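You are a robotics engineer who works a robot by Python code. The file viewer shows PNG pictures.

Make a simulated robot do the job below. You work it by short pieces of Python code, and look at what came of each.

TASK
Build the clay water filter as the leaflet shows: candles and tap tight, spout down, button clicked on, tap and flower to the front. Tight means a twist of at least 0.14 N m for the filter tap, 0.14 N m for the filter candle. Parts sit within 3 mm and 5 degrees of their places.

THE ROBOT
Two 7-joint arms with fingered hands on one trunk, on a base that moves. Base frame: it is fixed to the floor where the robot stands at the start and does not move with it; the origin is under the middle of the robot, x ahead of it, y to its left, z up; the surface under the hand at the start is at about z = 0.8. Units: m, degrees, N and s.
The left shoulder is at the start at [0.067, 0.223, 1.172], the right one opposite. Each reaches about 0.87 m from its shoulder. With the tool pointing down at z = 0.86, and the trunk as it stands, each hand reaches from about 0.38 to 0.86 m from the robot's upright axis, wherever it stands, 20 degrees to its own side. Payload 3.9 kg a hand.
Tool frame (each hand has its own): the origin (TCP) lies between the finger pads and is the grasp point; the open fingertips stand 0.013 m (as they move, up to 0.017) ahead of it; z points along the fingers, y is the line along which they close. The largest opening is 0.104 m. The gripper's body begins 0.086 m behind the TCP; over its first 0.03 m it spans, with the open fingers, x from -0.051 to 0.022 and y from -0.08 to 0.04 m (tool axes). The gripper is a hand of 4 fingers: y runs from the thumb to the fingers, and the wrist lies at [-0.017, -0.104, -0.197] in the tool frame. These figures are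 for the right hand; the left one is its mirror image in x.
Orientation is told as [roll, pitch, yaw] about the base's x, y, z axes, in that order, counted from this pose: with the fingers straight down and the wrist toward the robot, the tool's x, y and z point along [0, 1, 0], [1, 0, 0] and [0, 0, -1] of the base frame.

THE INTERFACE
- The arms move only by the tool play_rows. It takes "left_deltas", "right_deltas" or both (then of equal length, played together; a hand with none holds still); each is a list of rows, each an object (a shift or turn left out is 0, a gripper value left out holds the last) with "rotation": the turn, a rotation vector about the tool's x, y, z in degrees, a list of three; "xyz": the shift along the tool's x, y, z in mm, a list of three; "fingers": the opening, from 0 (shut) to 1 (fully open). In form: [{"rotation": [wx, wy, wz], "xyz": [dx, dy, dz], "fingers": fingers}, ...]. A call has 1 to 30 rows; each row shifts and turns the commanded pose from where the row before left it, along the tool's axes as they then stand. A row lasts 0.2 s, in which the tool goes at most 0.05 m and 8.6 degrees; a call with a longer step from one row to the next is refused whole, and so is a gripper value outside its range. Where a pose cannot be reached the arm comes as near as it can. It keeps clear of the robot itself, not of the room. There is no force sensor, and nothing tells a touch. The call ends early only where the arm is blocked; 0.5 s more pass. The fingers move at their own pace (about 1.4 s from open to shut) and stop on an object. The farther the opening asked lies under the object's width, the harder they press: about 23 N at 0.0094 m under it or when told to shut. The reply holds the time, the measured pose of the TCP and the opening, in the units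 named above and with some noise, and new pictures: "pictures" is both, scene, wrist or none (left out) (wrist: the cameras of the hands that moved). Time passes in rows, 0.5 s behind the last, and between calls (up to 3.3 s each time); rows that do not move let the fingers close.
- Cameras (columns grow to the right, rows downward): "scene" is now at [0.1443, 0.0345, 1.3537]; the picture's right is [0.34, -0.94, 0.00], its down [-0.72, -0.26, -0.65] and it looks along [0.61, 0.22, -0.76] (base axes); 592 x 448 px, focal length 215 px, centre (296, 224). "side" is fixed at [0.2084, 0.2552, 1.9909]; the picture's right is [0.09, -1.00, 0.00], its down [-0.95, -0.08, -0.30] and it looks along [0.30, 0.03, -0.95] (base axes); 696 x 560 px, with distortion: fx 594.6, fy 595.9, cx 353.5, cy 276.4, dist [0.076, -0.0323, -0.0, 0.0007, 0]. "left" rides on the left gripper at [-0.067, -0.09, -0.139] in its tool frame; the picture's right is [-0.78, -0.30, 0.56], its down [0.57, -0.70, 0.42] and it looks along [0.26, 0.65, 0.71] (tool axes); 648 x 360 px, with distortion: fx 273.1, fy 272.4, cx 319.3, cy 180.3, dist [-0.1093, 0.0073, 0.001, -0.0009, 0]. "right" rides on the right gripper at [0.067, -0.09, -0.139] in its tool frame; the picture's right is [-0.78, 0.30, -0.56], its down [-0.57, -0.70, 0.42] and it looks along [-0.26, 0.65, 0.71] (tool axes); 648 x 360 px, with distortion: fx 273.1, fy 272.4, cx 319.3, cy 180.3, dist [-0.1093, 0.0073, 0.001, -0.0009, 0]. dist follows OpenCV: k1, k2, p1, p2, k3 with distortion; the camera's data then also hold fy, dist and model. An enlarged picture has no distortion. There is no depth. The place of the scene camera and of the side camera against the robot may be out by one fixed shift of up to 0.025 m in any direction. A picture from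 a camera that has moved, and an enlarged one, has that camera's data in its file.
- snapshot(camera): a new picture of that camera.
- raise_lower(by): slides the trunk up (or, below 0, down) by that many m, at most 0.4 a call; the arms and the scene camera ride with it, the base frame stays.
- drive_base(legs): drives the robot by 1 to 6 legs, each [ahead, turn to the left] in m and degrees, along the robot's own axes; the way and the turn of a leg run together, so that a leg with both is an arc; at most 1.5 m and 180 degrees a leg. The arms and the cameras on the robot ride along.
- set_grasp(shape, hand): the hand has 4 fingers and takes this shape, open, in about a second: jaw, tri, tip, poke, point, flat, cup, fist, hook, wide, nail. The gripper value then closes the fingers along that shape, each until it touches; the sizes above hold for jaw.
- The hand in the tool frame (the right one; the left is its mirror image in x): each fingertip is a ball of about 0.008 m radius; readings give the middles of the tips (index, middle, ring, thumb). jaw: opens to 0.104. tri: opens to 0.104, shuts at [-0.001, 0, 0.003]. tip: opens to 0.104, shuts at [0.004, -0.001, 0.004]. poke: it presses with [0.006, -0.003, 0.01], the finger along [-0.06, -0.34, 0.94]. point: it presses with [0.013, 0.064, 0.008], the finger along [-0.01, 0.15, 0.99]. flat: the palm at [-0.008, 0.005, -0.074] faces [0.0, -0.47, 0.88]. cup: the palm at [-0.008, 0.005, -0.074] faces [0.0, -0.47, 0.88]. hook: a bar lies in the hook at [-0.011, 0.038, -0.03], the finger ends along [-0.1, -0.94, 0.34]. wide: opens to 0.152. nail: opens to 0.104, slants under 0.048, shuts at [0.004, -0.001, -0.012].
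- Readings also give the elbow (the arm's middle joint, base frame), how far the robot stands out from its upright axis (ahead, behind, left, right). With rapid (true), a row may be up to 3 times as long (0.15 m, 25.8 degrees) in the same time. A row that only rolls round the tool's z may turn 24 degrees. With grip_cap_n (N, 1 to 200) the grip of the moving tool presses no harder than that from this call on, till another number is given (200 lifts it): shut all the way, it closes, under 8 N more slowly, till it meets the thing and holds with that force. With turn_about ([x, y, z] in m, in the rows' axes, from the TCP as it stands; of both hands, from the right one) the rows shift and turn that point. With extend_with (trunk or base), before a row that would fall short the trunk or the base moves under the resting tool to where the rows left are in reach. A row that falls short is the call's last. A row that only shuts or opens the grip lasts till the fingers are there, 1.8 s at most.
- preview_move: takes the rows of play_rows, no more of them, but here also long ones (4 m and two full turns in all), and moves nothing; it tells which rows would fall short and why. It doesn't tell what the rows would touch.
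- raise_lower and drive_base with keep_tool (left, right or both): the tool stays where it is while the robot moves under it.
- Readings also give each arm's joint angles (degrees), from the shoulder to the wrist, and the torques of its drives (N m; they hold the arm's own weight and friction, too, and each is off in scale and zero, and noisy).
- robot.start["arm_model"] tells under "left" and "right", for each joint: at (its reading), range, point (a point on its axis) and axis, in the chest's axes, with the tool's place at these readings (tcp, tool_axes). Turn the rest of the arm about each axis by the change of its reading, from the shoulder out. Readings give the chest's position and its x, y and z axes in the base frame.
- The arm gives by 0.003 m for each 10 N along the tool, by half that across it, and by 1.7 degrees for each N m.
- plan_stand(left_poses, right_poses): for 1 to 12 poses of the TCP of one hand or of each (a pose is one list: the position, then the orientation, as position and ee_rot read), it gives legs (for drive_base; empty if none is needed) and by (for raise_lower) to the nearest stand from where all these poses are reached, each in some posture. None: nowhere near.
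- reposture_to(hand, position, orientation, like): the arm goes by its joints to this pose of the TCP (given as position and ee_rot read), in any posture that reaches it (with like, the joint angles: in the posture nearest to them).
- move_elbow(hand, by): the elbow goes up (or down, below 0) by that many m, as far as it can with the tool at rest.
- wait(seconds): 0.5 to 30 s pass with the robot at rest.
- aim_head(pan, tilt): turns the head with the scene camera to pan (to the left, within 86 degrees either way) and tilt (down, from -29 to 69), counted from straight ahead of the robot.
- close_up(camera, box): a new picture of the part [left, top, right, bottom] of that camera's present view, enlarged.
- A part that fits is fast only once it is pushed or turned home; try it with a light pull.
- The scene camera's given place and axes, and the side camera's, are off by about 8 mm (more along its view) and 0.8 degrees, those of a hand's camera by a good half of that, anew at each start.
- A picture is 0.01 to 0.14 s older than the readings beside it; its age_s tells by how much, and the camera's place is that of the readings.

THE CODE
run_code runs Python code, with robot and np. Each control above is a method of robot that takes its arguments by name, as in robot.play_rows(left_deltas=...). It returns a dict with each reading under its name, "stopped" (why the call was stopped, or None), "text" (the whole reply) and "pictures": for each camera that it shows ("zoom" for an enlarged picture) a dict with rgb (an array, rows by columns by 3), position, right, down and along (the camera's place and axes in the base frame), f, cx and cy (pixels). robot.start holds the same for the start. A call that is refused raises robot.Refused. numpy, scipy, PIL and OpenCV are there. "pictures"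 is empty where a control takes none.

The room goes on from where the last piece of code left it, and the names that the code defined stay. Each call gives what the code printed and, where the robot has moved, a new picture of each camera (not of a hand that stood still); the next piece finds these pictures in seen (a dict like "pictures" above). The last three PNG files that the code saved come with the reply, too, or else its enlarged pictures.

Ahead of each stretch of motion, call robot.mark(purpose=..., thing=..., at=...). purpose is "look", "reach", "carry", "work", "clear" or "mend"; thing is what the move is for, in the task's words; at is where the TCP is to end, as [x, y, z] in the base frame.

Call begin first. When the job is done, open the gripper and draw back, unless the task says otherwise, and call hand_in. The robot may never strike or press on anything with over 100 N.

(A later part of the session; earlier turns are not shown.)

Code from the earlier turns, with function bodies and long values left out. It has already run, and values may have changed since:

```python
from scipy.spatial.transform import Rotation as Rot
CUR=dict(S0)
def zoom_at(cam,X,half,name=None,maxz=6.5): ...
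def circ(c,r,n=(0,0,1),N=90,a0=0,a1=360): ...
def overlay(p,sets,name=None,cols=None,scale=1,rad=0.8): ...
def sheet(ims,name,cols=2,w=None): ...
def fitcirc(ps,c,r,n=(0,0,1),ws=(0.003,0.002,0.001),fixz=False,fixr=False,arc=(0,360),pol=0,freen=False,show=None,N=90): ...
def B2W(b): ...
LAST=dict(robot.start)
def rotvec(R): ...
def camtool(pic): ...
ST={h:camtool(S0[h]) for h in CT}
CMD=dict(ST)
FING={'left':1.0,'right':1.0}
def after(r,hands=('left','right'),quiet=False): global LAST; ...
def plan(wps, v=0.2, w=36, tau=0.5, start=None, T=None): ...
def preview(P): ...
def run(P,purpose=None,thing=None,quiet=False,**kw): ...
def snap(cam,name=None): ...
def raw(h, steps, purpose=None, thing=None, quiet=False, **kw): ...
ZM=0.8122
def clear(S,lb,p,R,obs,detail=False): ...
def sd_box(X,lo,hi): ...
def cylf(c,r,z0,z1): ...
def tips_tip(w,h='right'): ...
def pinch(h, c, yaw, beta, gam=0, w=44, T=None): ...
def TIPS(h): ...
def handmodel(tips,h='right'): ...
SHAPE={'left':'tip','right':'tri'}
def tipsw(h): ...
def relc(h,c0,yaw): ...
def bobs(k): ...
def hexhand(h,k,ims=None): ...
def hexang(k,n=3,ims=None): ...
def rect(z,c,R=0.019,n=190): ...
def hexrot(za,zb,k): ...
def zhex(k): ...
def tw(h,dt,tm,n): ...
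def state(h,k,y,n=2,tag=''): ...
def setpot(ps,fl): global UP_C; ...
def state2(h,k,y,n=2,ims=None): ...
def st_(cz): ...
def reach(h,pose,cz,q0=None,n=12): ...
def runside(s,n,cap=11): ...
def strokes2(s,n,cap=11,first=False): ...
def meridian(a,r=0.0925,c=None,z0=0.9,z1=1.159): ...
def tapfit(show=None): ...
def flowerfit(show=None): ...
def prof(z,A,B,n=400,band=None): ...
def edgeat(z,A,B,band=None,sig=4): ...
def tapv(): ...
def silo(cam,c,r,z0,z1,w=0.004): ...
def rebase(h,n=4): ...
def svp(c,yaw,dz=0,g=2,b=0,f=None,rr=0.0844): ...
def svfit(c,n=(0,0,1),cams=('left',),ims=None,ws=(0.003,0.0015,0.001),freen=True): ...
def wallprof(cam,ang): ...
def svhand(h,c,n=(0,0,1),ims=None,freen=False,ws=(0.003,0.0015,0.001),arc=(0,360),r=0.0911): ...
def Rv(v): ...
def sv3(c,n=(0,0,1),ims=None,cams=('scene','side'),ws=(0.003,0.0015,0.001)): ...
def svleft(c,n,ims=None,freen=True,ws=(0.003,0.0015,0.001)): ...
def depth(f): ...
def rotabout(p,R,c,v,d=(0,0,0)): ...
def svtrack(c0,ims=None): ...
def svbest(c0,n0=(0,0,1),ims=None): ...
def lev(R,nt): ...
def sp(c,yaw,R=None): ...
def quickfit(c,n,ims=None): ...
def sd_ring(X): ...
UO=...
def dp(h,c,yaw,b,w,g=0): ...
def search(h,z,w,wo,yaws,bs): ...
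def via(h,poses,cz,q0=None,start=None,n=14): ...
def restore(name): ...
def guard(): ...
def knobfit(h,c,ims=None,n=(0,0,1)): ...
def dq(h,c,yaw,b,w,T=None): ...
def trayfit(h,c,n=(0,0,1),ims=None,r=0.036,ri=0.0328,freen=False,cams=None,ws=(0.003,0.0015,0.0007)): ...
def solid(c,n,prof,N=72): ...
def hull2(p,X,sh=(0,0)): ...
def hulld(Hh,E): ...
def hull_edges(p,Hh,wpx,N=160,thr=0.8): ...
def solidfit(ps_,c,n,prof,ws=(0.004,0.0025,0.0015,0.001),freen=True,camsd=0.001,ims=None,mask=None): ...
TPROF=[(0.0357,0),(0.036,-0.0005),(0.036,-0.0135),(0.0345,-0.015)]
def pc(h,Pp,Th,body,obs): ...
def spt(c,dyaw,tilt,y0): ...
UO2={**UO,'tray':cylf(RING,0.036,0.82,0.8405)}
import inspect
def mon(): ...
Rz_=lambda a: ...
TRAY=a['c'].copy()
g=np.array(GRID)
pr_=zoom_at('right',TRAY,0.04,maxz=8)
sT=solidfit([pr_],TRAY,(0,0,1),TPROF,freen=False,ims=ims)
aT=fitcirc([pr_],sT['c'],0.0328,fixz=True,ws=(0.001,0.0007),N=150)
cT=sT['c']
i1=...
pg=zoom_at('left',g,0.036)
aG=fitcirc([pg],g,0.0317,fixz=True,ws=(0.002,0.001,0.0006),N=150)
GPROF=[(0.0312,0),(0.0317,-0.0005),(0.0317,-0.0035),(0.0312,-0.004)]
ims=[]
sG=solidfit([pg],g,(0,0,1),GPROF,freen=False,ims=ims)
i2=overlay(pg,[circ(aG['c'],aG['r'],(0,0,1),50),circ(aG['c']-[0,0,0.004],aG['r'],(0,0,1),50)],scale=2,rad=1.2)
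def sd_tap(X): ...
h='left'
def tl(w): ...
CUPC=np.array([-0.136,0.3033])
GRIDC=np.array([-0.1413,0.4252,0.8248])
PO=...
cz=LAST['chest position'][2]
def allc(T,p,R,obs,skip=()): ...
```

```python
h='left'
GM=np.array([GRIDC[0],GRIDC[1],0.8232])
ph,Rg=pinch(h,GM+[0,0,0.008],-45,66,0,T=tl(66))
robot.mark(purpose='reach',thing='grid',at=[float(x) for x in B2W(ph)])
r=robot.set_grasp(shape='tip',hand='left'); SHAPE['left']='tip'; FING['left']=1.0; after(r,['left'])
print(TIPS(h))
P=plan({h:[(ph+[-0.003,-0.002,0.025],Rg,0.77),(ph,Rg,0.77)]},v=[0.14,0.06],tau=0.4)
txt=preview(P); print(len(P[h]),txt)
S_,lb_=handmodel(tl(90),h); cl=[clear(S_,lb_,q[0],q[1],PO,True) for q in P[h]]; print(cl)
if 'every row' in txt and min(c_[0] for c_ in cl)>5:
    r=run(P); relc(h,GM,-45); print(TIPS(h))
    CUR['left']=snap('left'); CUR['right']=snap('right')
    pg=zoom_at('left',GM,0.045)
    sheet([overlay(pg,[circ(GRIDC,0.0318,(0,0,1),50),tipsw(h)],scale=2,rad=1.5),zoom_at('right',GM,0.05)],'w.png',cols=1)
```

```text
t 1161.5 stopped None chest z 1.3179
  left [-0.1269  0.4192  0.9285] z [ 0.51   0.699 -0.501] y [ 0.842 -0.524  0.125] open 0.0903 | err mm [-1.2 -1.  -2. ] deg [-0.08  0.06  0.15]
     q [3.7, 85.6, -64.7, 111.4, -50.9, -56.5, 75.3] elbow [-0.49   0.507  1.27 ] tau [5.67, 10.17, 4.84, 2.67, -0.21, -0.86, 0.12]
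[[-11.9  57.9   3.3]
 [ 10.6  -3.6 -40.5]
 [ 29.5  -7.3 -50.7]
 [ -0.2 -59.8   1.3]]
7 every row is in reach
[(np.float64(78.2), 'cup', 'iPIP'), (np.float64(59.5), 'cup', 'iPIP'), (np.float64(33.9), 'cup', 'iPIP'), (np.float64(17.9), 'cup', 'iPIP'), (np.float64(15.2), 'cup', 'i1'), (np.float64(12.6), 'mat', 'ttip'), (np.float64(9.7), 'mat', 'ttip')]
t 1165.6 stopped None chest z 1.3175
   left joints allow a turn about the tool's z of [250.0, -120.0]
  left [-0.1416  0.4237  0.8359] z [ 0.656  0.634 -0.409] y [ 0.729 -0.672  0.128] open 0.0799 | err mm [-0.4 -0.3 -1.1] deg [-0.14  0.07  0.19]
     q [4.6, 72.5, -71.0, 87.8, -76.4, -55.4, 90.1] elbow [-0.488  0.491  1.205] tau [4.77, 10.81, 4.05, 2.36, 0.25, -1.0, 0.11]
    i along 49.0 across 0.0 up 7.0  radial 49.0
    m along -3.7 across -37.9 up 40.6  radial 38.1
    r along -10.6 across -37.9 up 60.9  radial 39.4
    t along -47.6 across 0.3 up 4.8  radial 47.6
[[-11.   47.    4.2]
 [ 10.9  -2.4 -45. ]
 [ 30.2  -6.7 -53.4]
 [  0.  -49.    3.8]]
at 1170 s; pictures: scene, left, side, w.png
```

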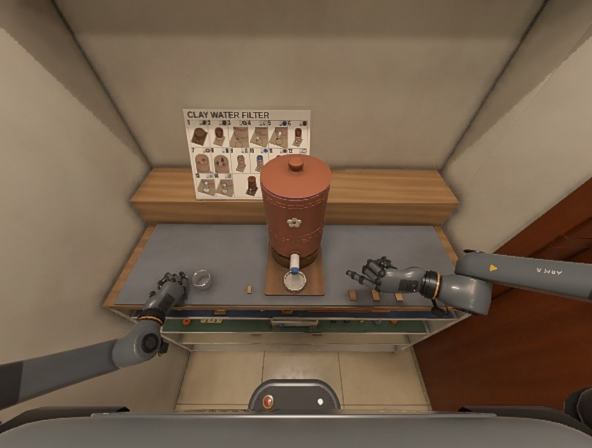

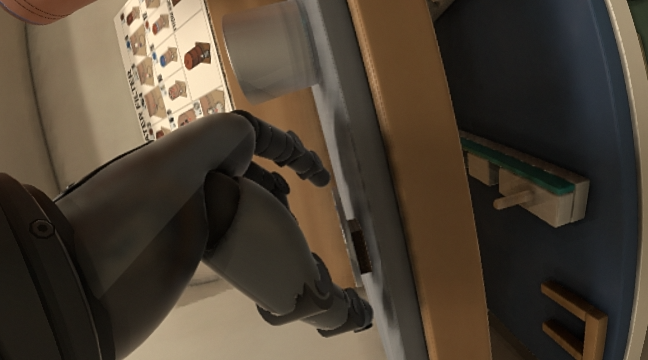

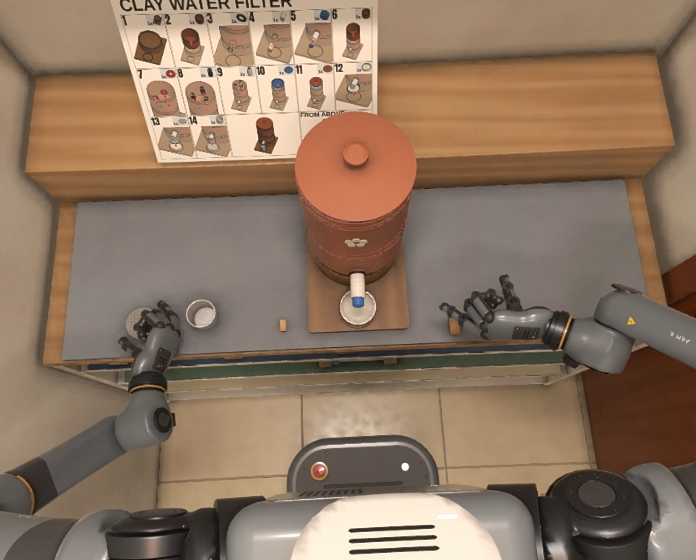

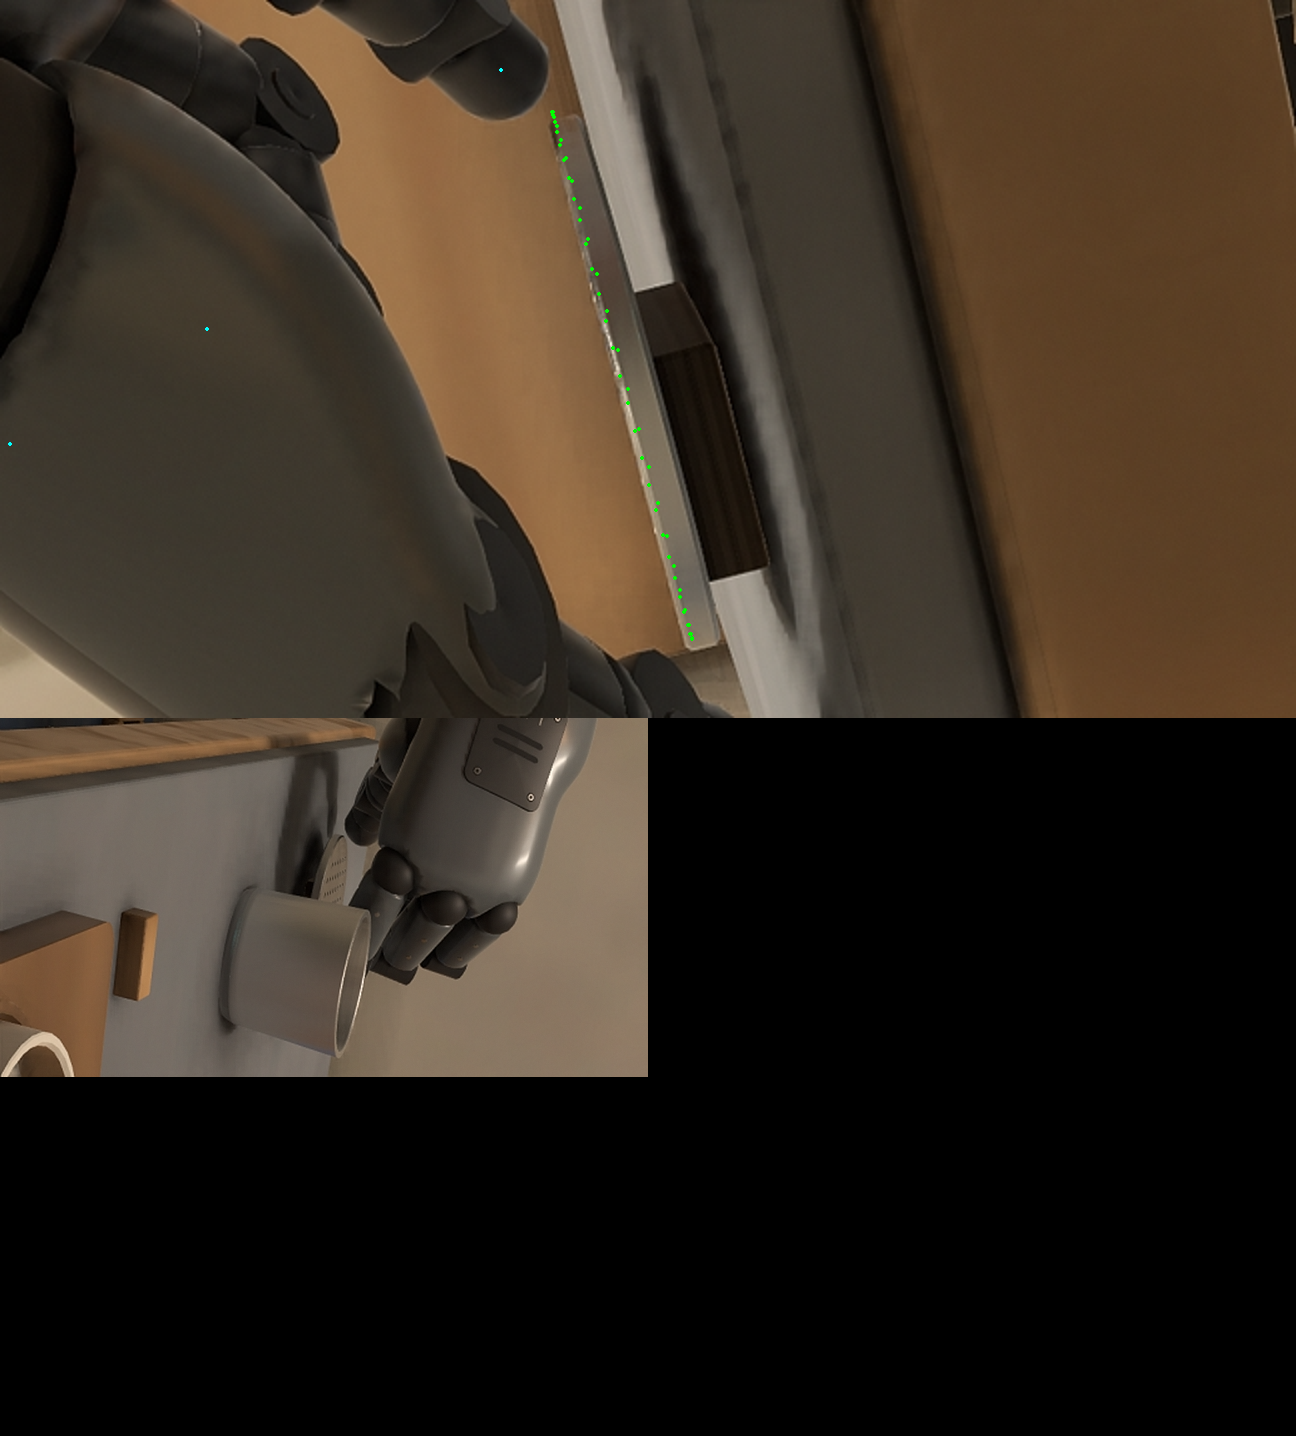

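```python
GPROF=[(0.0313,0),(0.0318,-0.0005),(0.0318,-0.0035),(0.0313,-0.004)]
def tipsp(p,h):
    pt,Rt=camtool(p); return pt+TIPS(h)@Rt.T/1000
res_=[]
for i in range(3):
    pg=zoom_at('left',GM+[0,0,0.002],0.06); ims=[]
    s=solidfit([pg],GRIDC,(0,0,1),GPROF,freen=True,ims=ims,ws=(0.002,0.0012,0.0008))
    pt,Rt=camtool(pg); hc=Rt.T@(s['c']-pt); hn=Rt.T@s['n']; res_.append(hc)
    print(s['c'].round(4),s['n'].round(3),s['inl'],'in tool',(hc*1000).round(1),hn.round(3),'tcp',pt.round(4))
CUR['side']=snap('side'); ps2=zoom_at('side',GRIDC,0.05)
a=fitcirc([ps2],GRIDC,0.0318,fixz=True,fixr=True,arc=(0,360),ws=(0.002,0.001,0.0007),N=150); print('side',a['c'])
o1=overlay(pg,[solid(s['c'],s['n'],GPROF,36),tipsp(pg,h)],scale=2,rad=1.2)
sheet([o1,overlay(ps2,[circ(a['c'],0.0318,(0,0,1),60),tipsw(h)],scale=1.5)],'w.png',cols=1)
```

```text
[-0.1421  0.426   0.8255] [0.009 0.    1.   ] [124] in tool [-8.6 -3.3  5.2] [ 0.905  0.134 -0.403] tcp [-0.1415  0.4237  0.8359]
[-0.1421  0.426   0.8255] [0.01 0.   1.  ] [125] in tool [-8.6 -3.3  5.3] [ 0.906  0.135 -0.402] tcp [-0.1415  0.4237  0.8359]
[-0.1421  0.426   0.8255] [0.01 0.   1.  ] [127] in tool [-8.6 -3.3  5.2] [ 0.906  0.135 -0.402] tcp [-0.1415  0.4237  0.8359]
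side [-0.141   0.4257  0.8248]
at 1175 s; pictures: w.png
```

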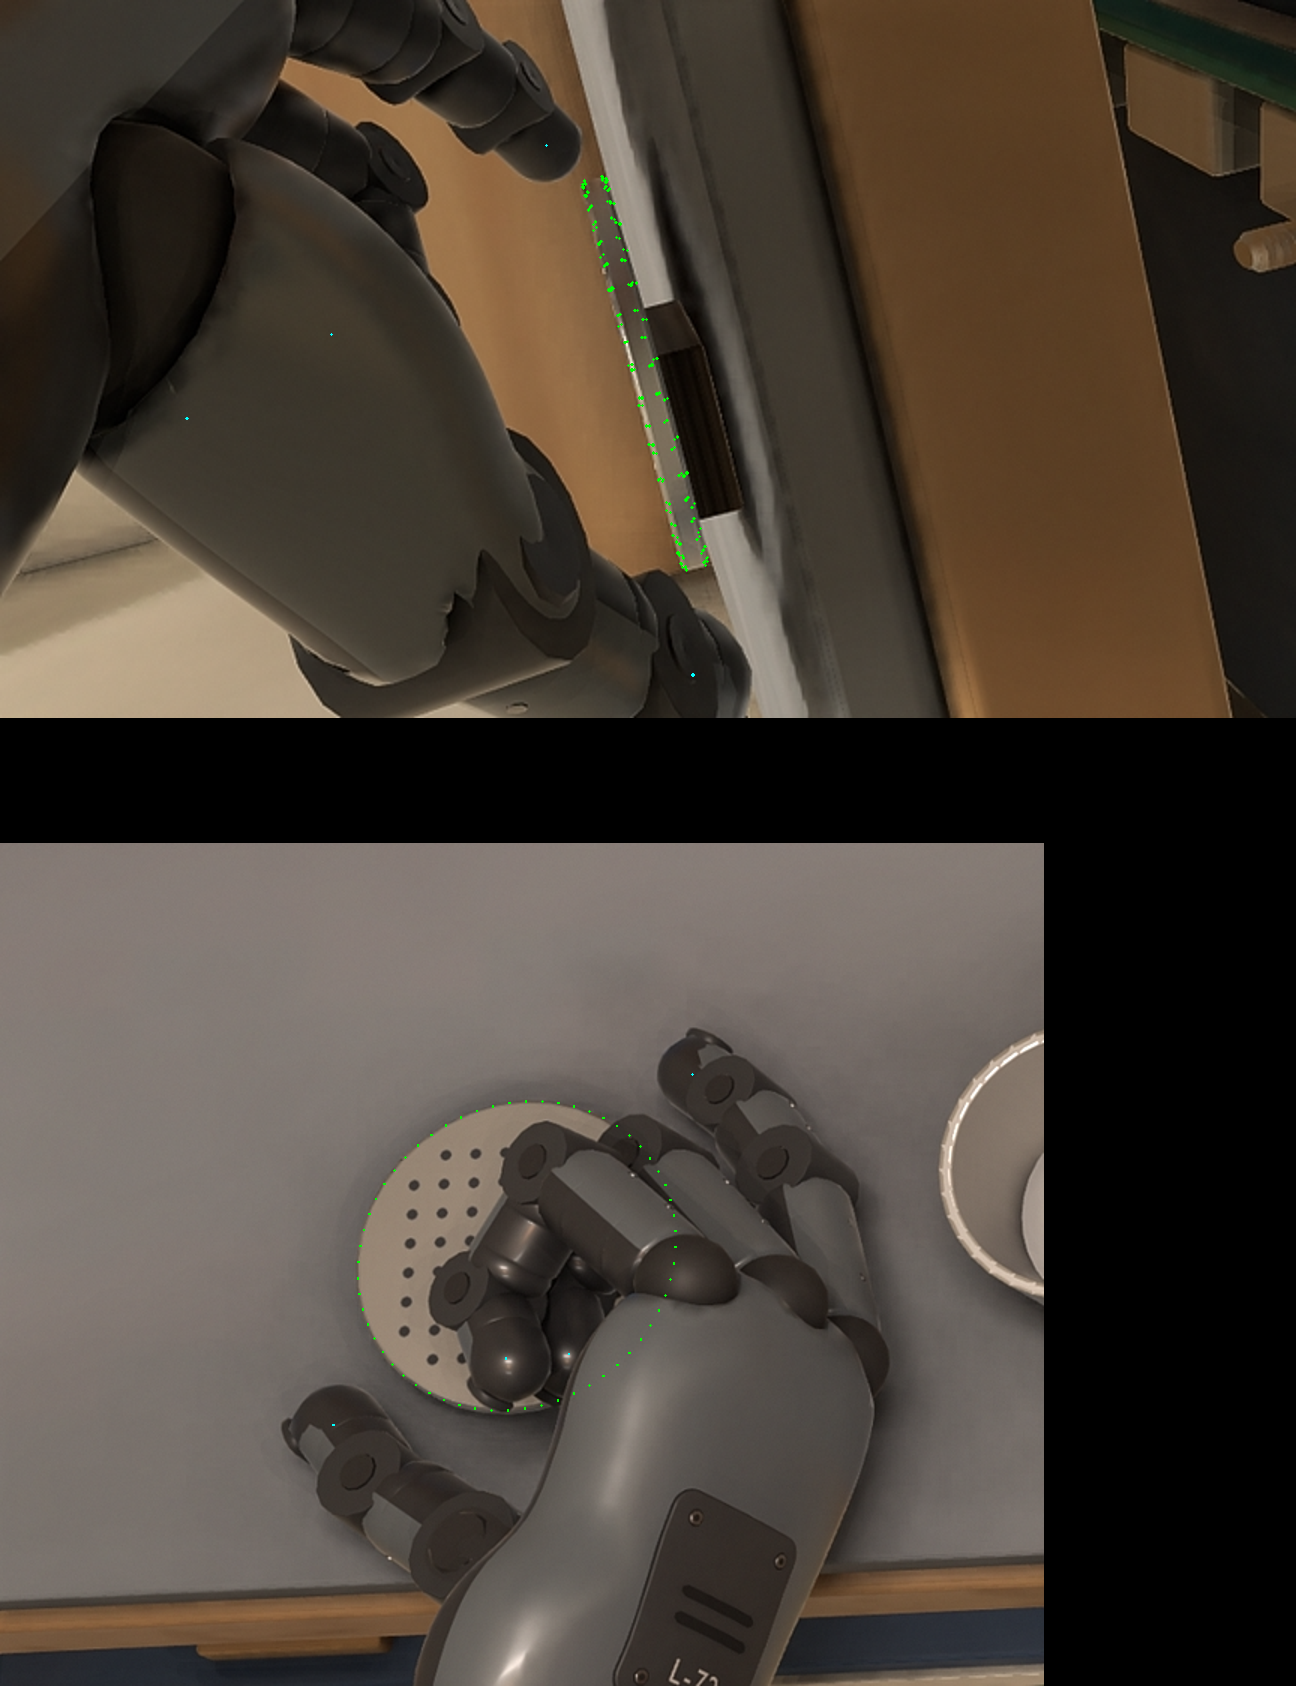

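```python
e1=np.array([np.cos(np.radians(-45)),np.sin(np.radians(-45)),0]); e2=np.array([-e1[1],e1[0],0])
pC,RC=CMD[h]; mid=pC+RC@np.array([-5.15,-1,3.8])/1000
Rl=Rot.from_rotvec(np.radians(0.6)*e2).as_matrix()
print('index dir z before/after',(RC@np.array([-10.3,79,1.]))[2],(Rl@RC@np.array([-10.3,79,1.]))[2])
R1=Rl@RC; m1=mid-0.0012*e1+[0,0,-0.0062]; p1=m1-R1@np.array([-5.15,-1,3.8])/1000
r=raw(h,[((pC+p1)/2,R1,0.71),(p1,R1,0.71),(p1,R1,0.71)],'reach','grid')
def gridrel(c0,n0=(0,0,1),half=0.06,ims=None,freen=True):
    pg=zoom_at('left',c0,half); s=solidfit([pg],c0,n0,GPROF,freen=freen,ws=(0.002,0.0012,0.0008))
    pt,Rt=camtool(pg); hc=Rt.T@(s['c']-pt)*1000; hn=Rt.T@s['n']; T=TIPS('left'); m=hc-2*hn
    print('grid',s['c'].round(4),s['n'].round(3),s['inl'],'tool',hc.round(1),hn.round(3),'| tips over mid: i %.1f t %.1f'%((T[0]-m)@hn,(T[3]-m)@hn),'radial i %.1f t %.1f'%tuple(np.linalg.norm(np.cross(T[k]-m,hn)) for k in (0,3)))
    if ims is not None: ims.append(overlay(pg,[solid(s['c'],s['n'],GPROF,36),tipsp(pg,'left')],scale=2,rad=1.2))
    return s,hc,hn,((T[0]-m)@hn,(T[3]-m)@hn)
CUR['left']=snap('left'); ims=[]
s,hc,hn,ov=gridrel(np.array([-0.1421,0.426,0.8255]),ims=ims)
sheet(ims,'w.png',cols=1)
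```

```text
index dir z before/after 0.30532770616191274 -0.5290118532378973
t 1176.7 stopped None chest z 1.3175
   left joints allow a turn about the tool's z of [250.0, -120.0]
  left [-0.1431  0.4236  0.8288] z [ 0.654  0.636 -0.41 ] y [ 0.729 -0.674  0.118] open 0.0764 | err mm [-1.1 -1.3 -2. ] deg [-0.2   0.09  0.11]
     q [4.6, 71.7, -71.2, 86.6, -76.6, -55.0, 89.9] elbow [-0.488  0.489  1.201] tau [5.28, 10.78, 3.93, 2.22, 0.21, -1.06, 0.14]
   tips [[-11.4, 43.3, 5.4], [10.8, -2.3, -46.2], [30.2, -6.7, -53.4], [0.5, -46.6, 3.7]]
grid [-0.1423  0.4263  0.825 ] [-0.004 -0.005  1.   ] [89] tool [-2.2 -1.7  3.9] [ 0.902  0.118 -0.416] | tips over mid: i -1.6 t -0.8 radial i 45.9 t 44.9
at 1180 s; pictures: scene, left, side, w.png
```

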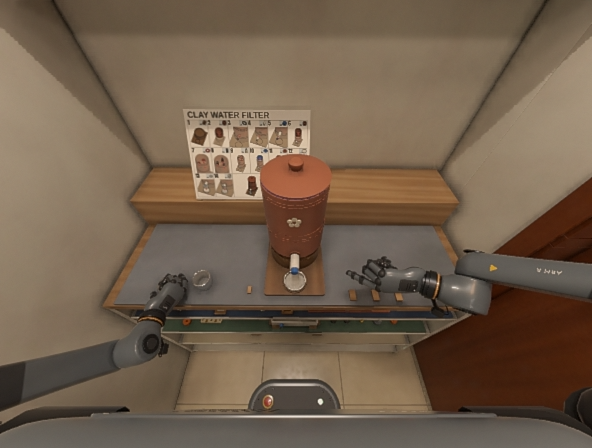

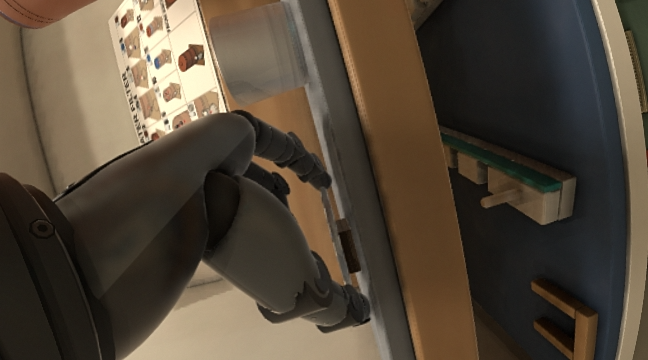

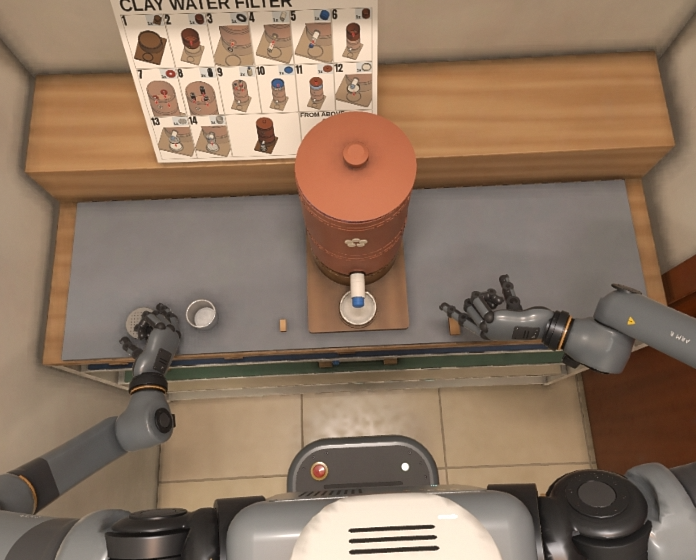

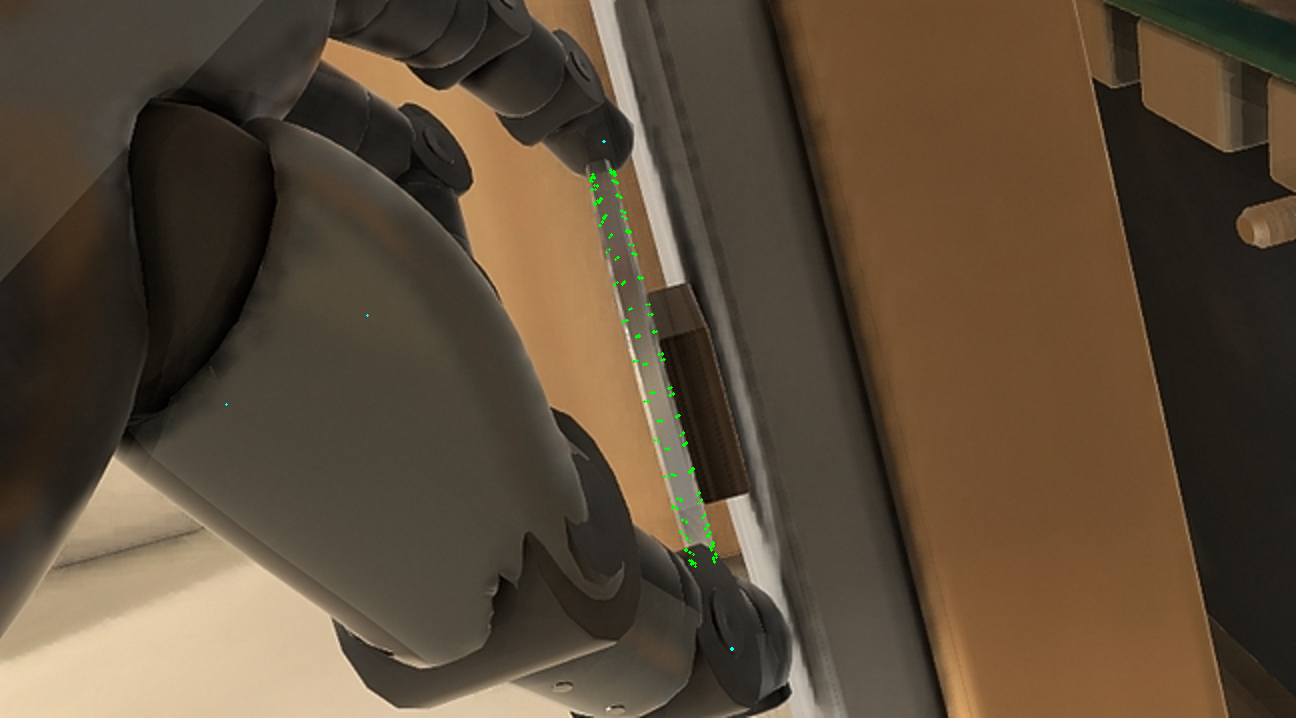

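```python
p2=p1+[0,0,0.0007]
r=raw(h,[(p2,R1,None),(None,None,0.0),(None,None,None)],'reach','grid',grip_cap_n=7)
CUR['left']=snap('left'); ims=[]
s,hc,hn,ov=gridrel(s['c'],ims=ims)
sheet(ims,'w.png',cols=1)
```

```text
t 1182.4 stopped None chest z 1.3175
   left joints allow a turn about the tool's z of [250.0, -120.0]
  left [-0.1422  0.4244  0.8294] z [ 0.653  0.637 -0.41 ] y [ 0.73  -0.674  0.117] open 0.0608 | err mm [-0.2 -0.5 -2.1] deg [-0.14  0.12  0.16]
     q [4.6, 71.9, -71.2, 86.9, -76.5, -55.0, 89.8] elbow [-0.489  0.49   1.204] tau [5.52, 10.06, 4.03, 1.99, 0.15, -1.14, 0.16]
   tips [[-10.2, 34.0, 4.2], [10.7, -3.0, -49.2], [29.7, -7.2, -56.5], [1.4, -41.1, 3.1]]
grid [-0.1419  0.4272  0.8253] [-0.015 -0.009  1.   ] [104] tool [-2.6 -2.1  3.7] [ 0.898  0.112 -0.425] | tips over mid: i -1.0 t 1.5 radial i 36.8 t 39.2
at 1185 s; pictures: scene, left, side, w.png
```

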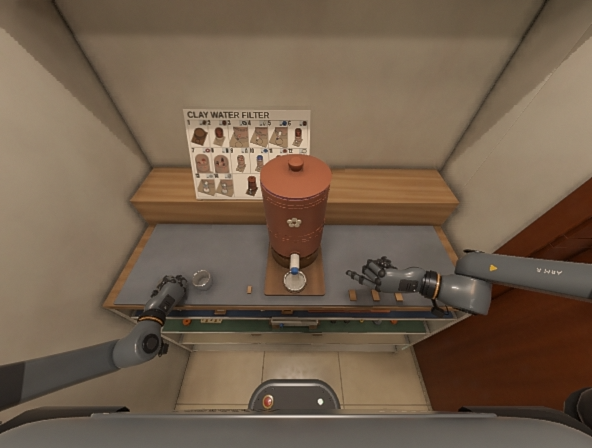

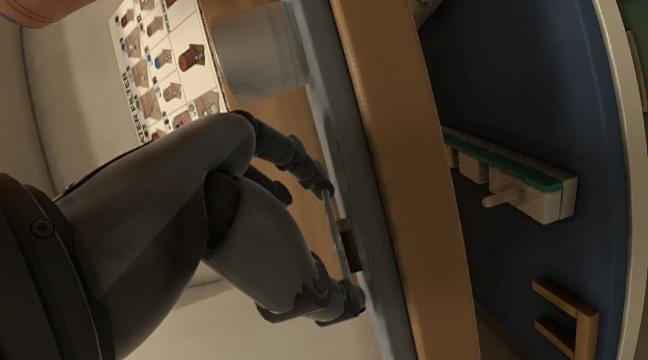

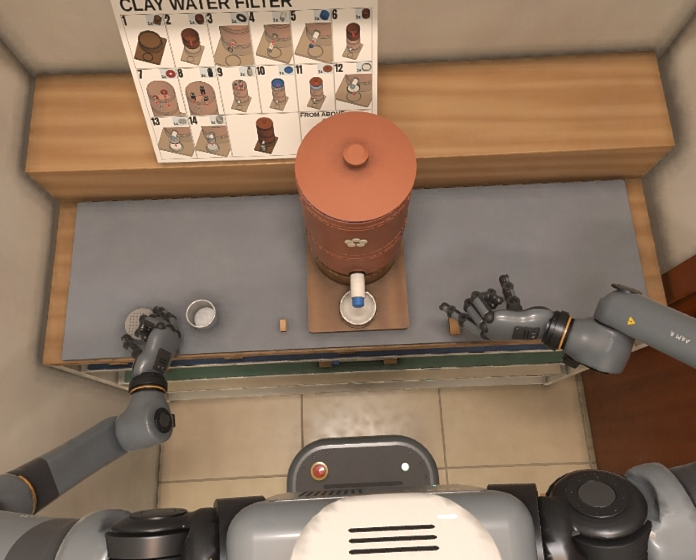

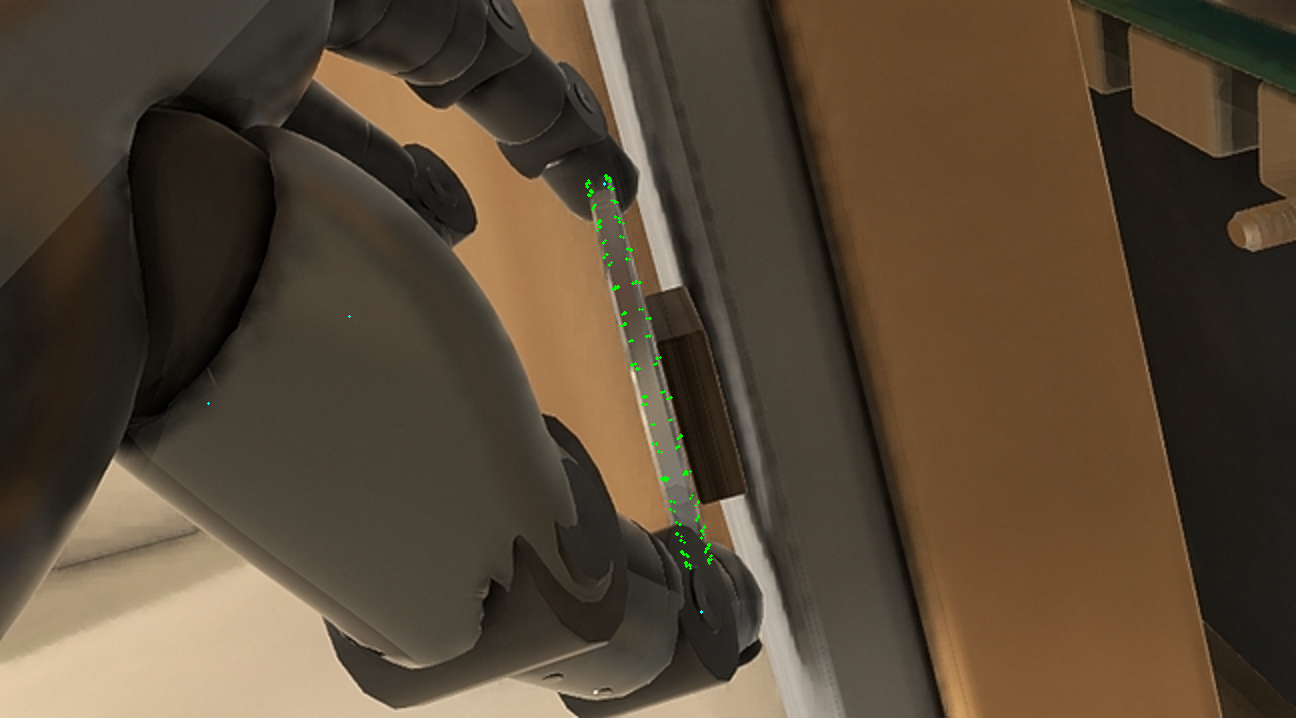

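```python
r=raw(h,[(p2+[0,0,0.003],None,None),(p2+[0,0,0.010],None,None),(p2+[0,0,0.020],None,None),(p2+[0,0,0.028],None,None)],'carry','grid')
CUR['left']=snap('left'); ims=[]
s,hc,hn,ov=gridrel(s['c']+[0,0,0.028],ims=ims)
CUR['side']=snap('side'); ps2=zoom_at('side',s['c'],0.05)
a=fitcirc([ps2],s['c'],0.0318,n=s['n'],fixz=True,fixr=True,ws=(0.002,0.001,0.0007),N=150); print('side',a['c'])
CUR['right']=snap('right')
sheet(ims+[overlay(ps2,[circ(a['c'],0.0318,(0,0,1),60),tipsw(h)],scale=1.2)],'w.png',cols=1)
```

```text
t 1187.6 stopped None chest z 1.3175
   left joints allow a turn about the tool's z of [240.0, -130.0]
  left [-0.1414  0.4232  0.8575] z [ 0.654  0.636 -0.409] y [ 0.729 -0.675  0.117] open 0.0605 | err mm [ 0.6 -1.7 -2. ] deg [-0.14  0.09  0.09]
     q [3.5, 76.6, -69.7, 93.3, -74.1, -54.9, 87.5] elbow [-0.491  0.498  1.223] tau [5.08, 10.79, 4.25, 2.18, 0.14, -1.18, 0.11]
   tips [[-10.2, 34.0, 4.2], [10.7, -2.6, -58.4], [29.2, -4.9, -63.8], [-0.4, -40.2, 2.5]]
grid [-0.1241  0.4307  0.8533] [-0.019  0.005  1.   ] [119] tool [ 2.5  7.  17.8] [ 0.902  0.1   -0.419] | tips over mid: i -1.1 t 1.0 radial i 32.6 t 49.7
side [-0.124   0.43    0.8533]
at 1193 s; pictures: scene, left, side, w.png
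```

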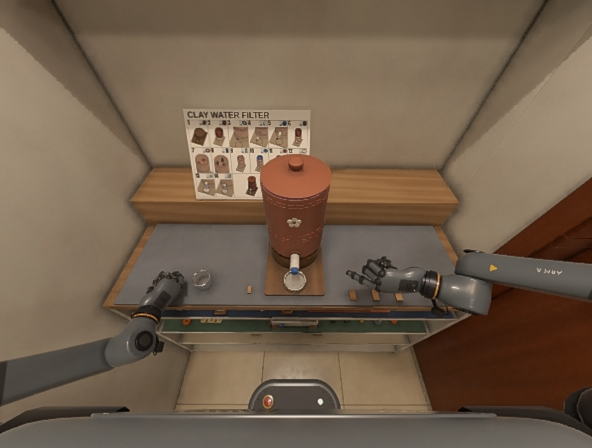

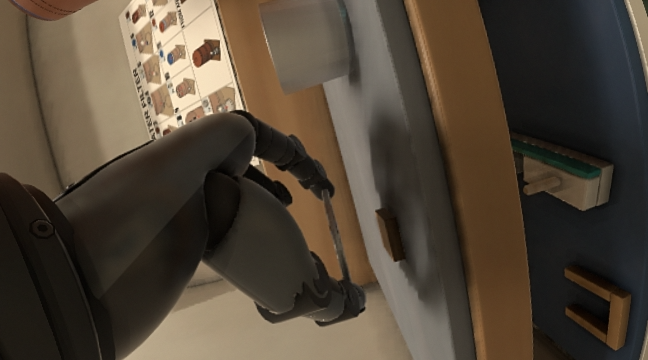

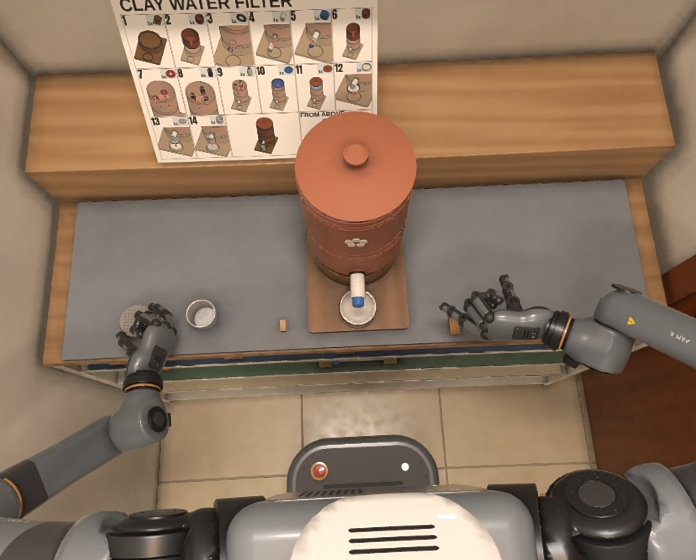

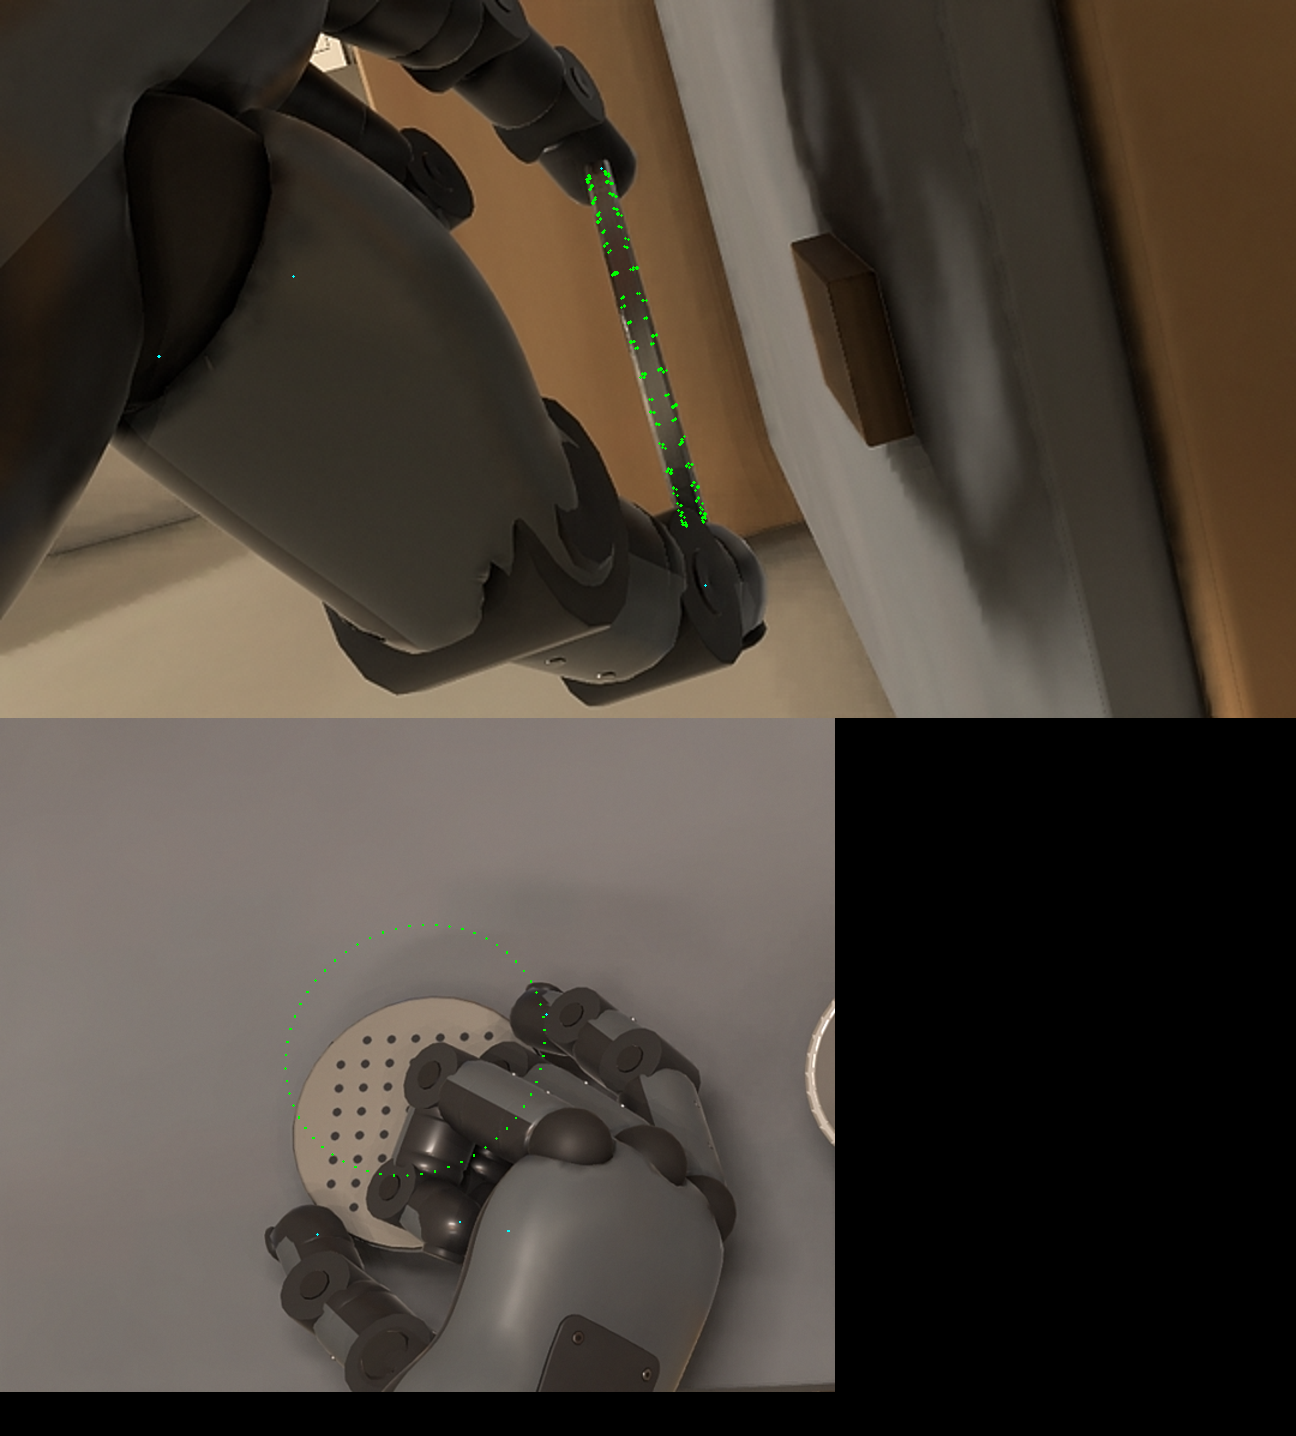

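```python
pt,Rt=ST[h]
c0=pt+Rt@np.array([-2.6,-2.1,3.7])/1000; n0=Rt@np.array([0.902,0.105,-0.419]); print(c0,n0)
ps2=zoom_at('side',c0,0.05); a=fitcirc([ps2],c0,0.0318,n=n0,fixz=True,fixr=True,ws=(0.002,0.001,0.0007),N=150); print('side',a['c'],(Rt.T@(a['c']-pt)*1000).round(1))
HC=np.array([-2.6,-2.1,3.7])/1000; HN=np.array([0.902,0.105,-0.419]); HN/=np.linalg.norm(HN)
RL0=lev(CMD[h][1],HN); print('level corr',rotvec(CMD[h][1].T@RL0))
ZG=0.8391+0.0080+0.002   # top of the disc when the tips just clear the rim
tg=np.array([TRAY[0],TRAY[1],ZG+0.004])
wps=[sp((-0.145,0.415,0.880),-2),sp((-0.155,0.32,0.892),-6),sp((-0.172,0.16,0.878),-12),sp((-0.176,0.05,0.858),-15),sp((-0.174,0.0,0.8545),-15),sp(tg,-15)]
P=plan({h:[(w_[0],w_[1],FING[h]) for w_ in wps]},v=[0.10,0.17,0.2,0.17,0.1,0.06],tau=0.45)
print(len(P[h]),preview(P))
body=solid([0,0,0],[0,0,1],GPROF,24)
obs=dict(UO2); obs.update({k:PO[k] for k in ('cup','frame','blk')})
pc(h,P[h],TIPS(h),body,obs)
print('open posture at the end:'); pc(h,[sp((TRAY[0],TRAY[1],ZG),-15)],tl(74),body,{k:obs[k] for k in ('tap','tray','stand')})
```

```text
[-0.141   0.426   0.8533] [-0.0157  0.0011  1.    ]
side [-0.143   0.4268  0.8533] [-2.7 -4.1  2.9]
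level corr [ 0.3512 -0.7253  0.5743]
20 every row is in reach
  tap hand 6.1 rDIP 19 | part 41.4 14
  ring hand 12.5 itip 19 | part 19.4 18
  pot hand 40.4 iDIP 19 | part 36.0 19
  stand hand 25.9 itip 19 | part 14.3 19
  plate hand 17.0 itip 19 | part 23.6 19
  mat hand 30.3 itip 19 | part 36.9 19
  tray hand 3.5 itip 18 | part 10.0 19
  cup hand 17.5 itip 3 | part 23.5 6
  frame hand 33.5 itip 19 | part 40.1 19
  blk hand 42.4 ttip 10 | part 43.0 10
open posture at the end:
  tap hand 9.3 rDIP 0 | part 50.6 0
  tray hand 2.7 ttip 0 | part 6.0 0
  stand hand 24.5 itip 0 | part 14.3 0
at 1196 s; pictures: scene, side, 2725_zoom.png
```

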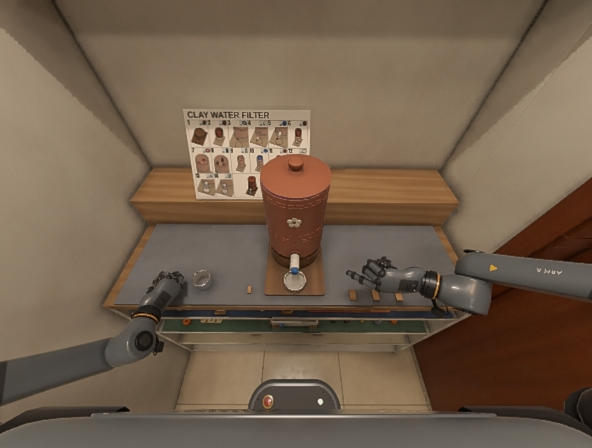

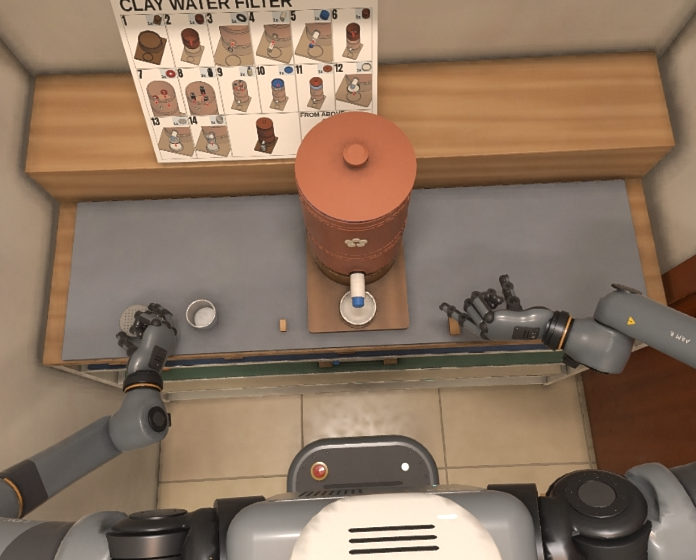

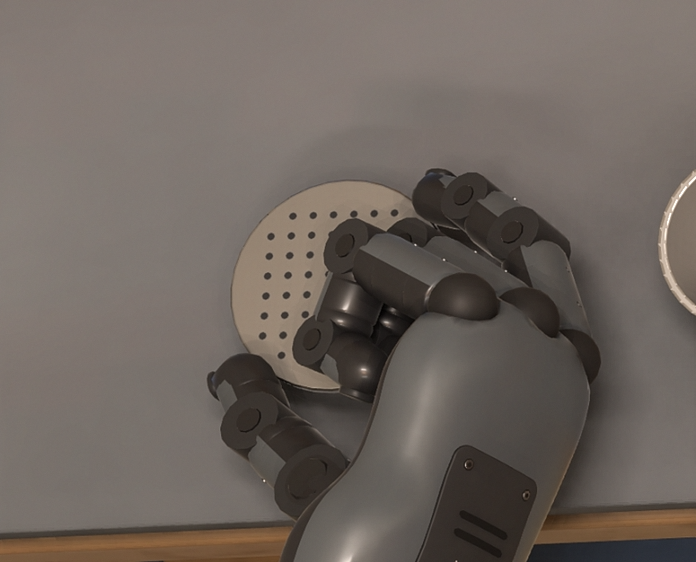

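```python
HC=np.array([-2.6,-3.0,3.3])/1000
wps=[sp((-0.145,0.415,0.882),-2),sp((-0.155,0.32,0.894),-6),sp((-0.172,0.16,0.880),-12),sp((-0.178,0.05,0.862),-15),sp((-0.174,0.002,0.858),-15),sp((-0.162,0.0003,0.857),-15)]
P=plan({h:[(w_[0],w_[1],FING[h]) for w_ in wps]},v=[0.10,0.17,0.2,0.17,0.1,0.06],tau=0.45)
m_=pc(h,P[h],TIPS(h),body,{k:obs[k] for k in ('tap','tray','cup')})
if m_>4:
    r=run(P,'carry','grid')
    for k in ('side','scene','right','left'): CUR[k]=snap(k)
    pt,Rt=ST[h]; c0=pt+Rt@HC; n0=Rt@HN; print(c0,n0)
    cm_=np.array([-0.147,0,0.848])
    ps_=[zoom_at(k,cm_,0.055) for k in ('side','scene','right','left')]
    sheet([overlay(p_,[circ(c0,0.0318,n0,50),circ(TRAY,0.036,(0,0,1),50)]) for p_ in ps_],'w.png')
```

```text
tap hand 13.3 rPIP 17 | part 38.2 15
  tray hand 7.3 itip 17 | part 13.9 17
  cup hand 20.8 itip 3 | part 26.5 3
t 1201.1 stopped None chest z 1.3182
   left joints allow a turn about the tool's z of [130.0, -80.0]
  left [-0.1628 -0.0019  0.8612] z [ 0.792  0.446 -0.416] y [ 0.53  -0.841  0.109] open 0.0605 | err mm [-0.6  1.   0.2] deg [-0.12 -0.26  0.07]
     q [10.2, 25.0, -79.8, 89.7, -67.9, -64.7, 38.9] elbow [-0.455  0.319  1.049] tau [6.0, -1.22, 2.14, 7.61, -0.8, -0.31, 0.18]
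[-0.1625  0.0013  0.8572] [-0.0045  0.0021  1.    ]
at 1207 s; pictures: scene, left, side, w.png
```

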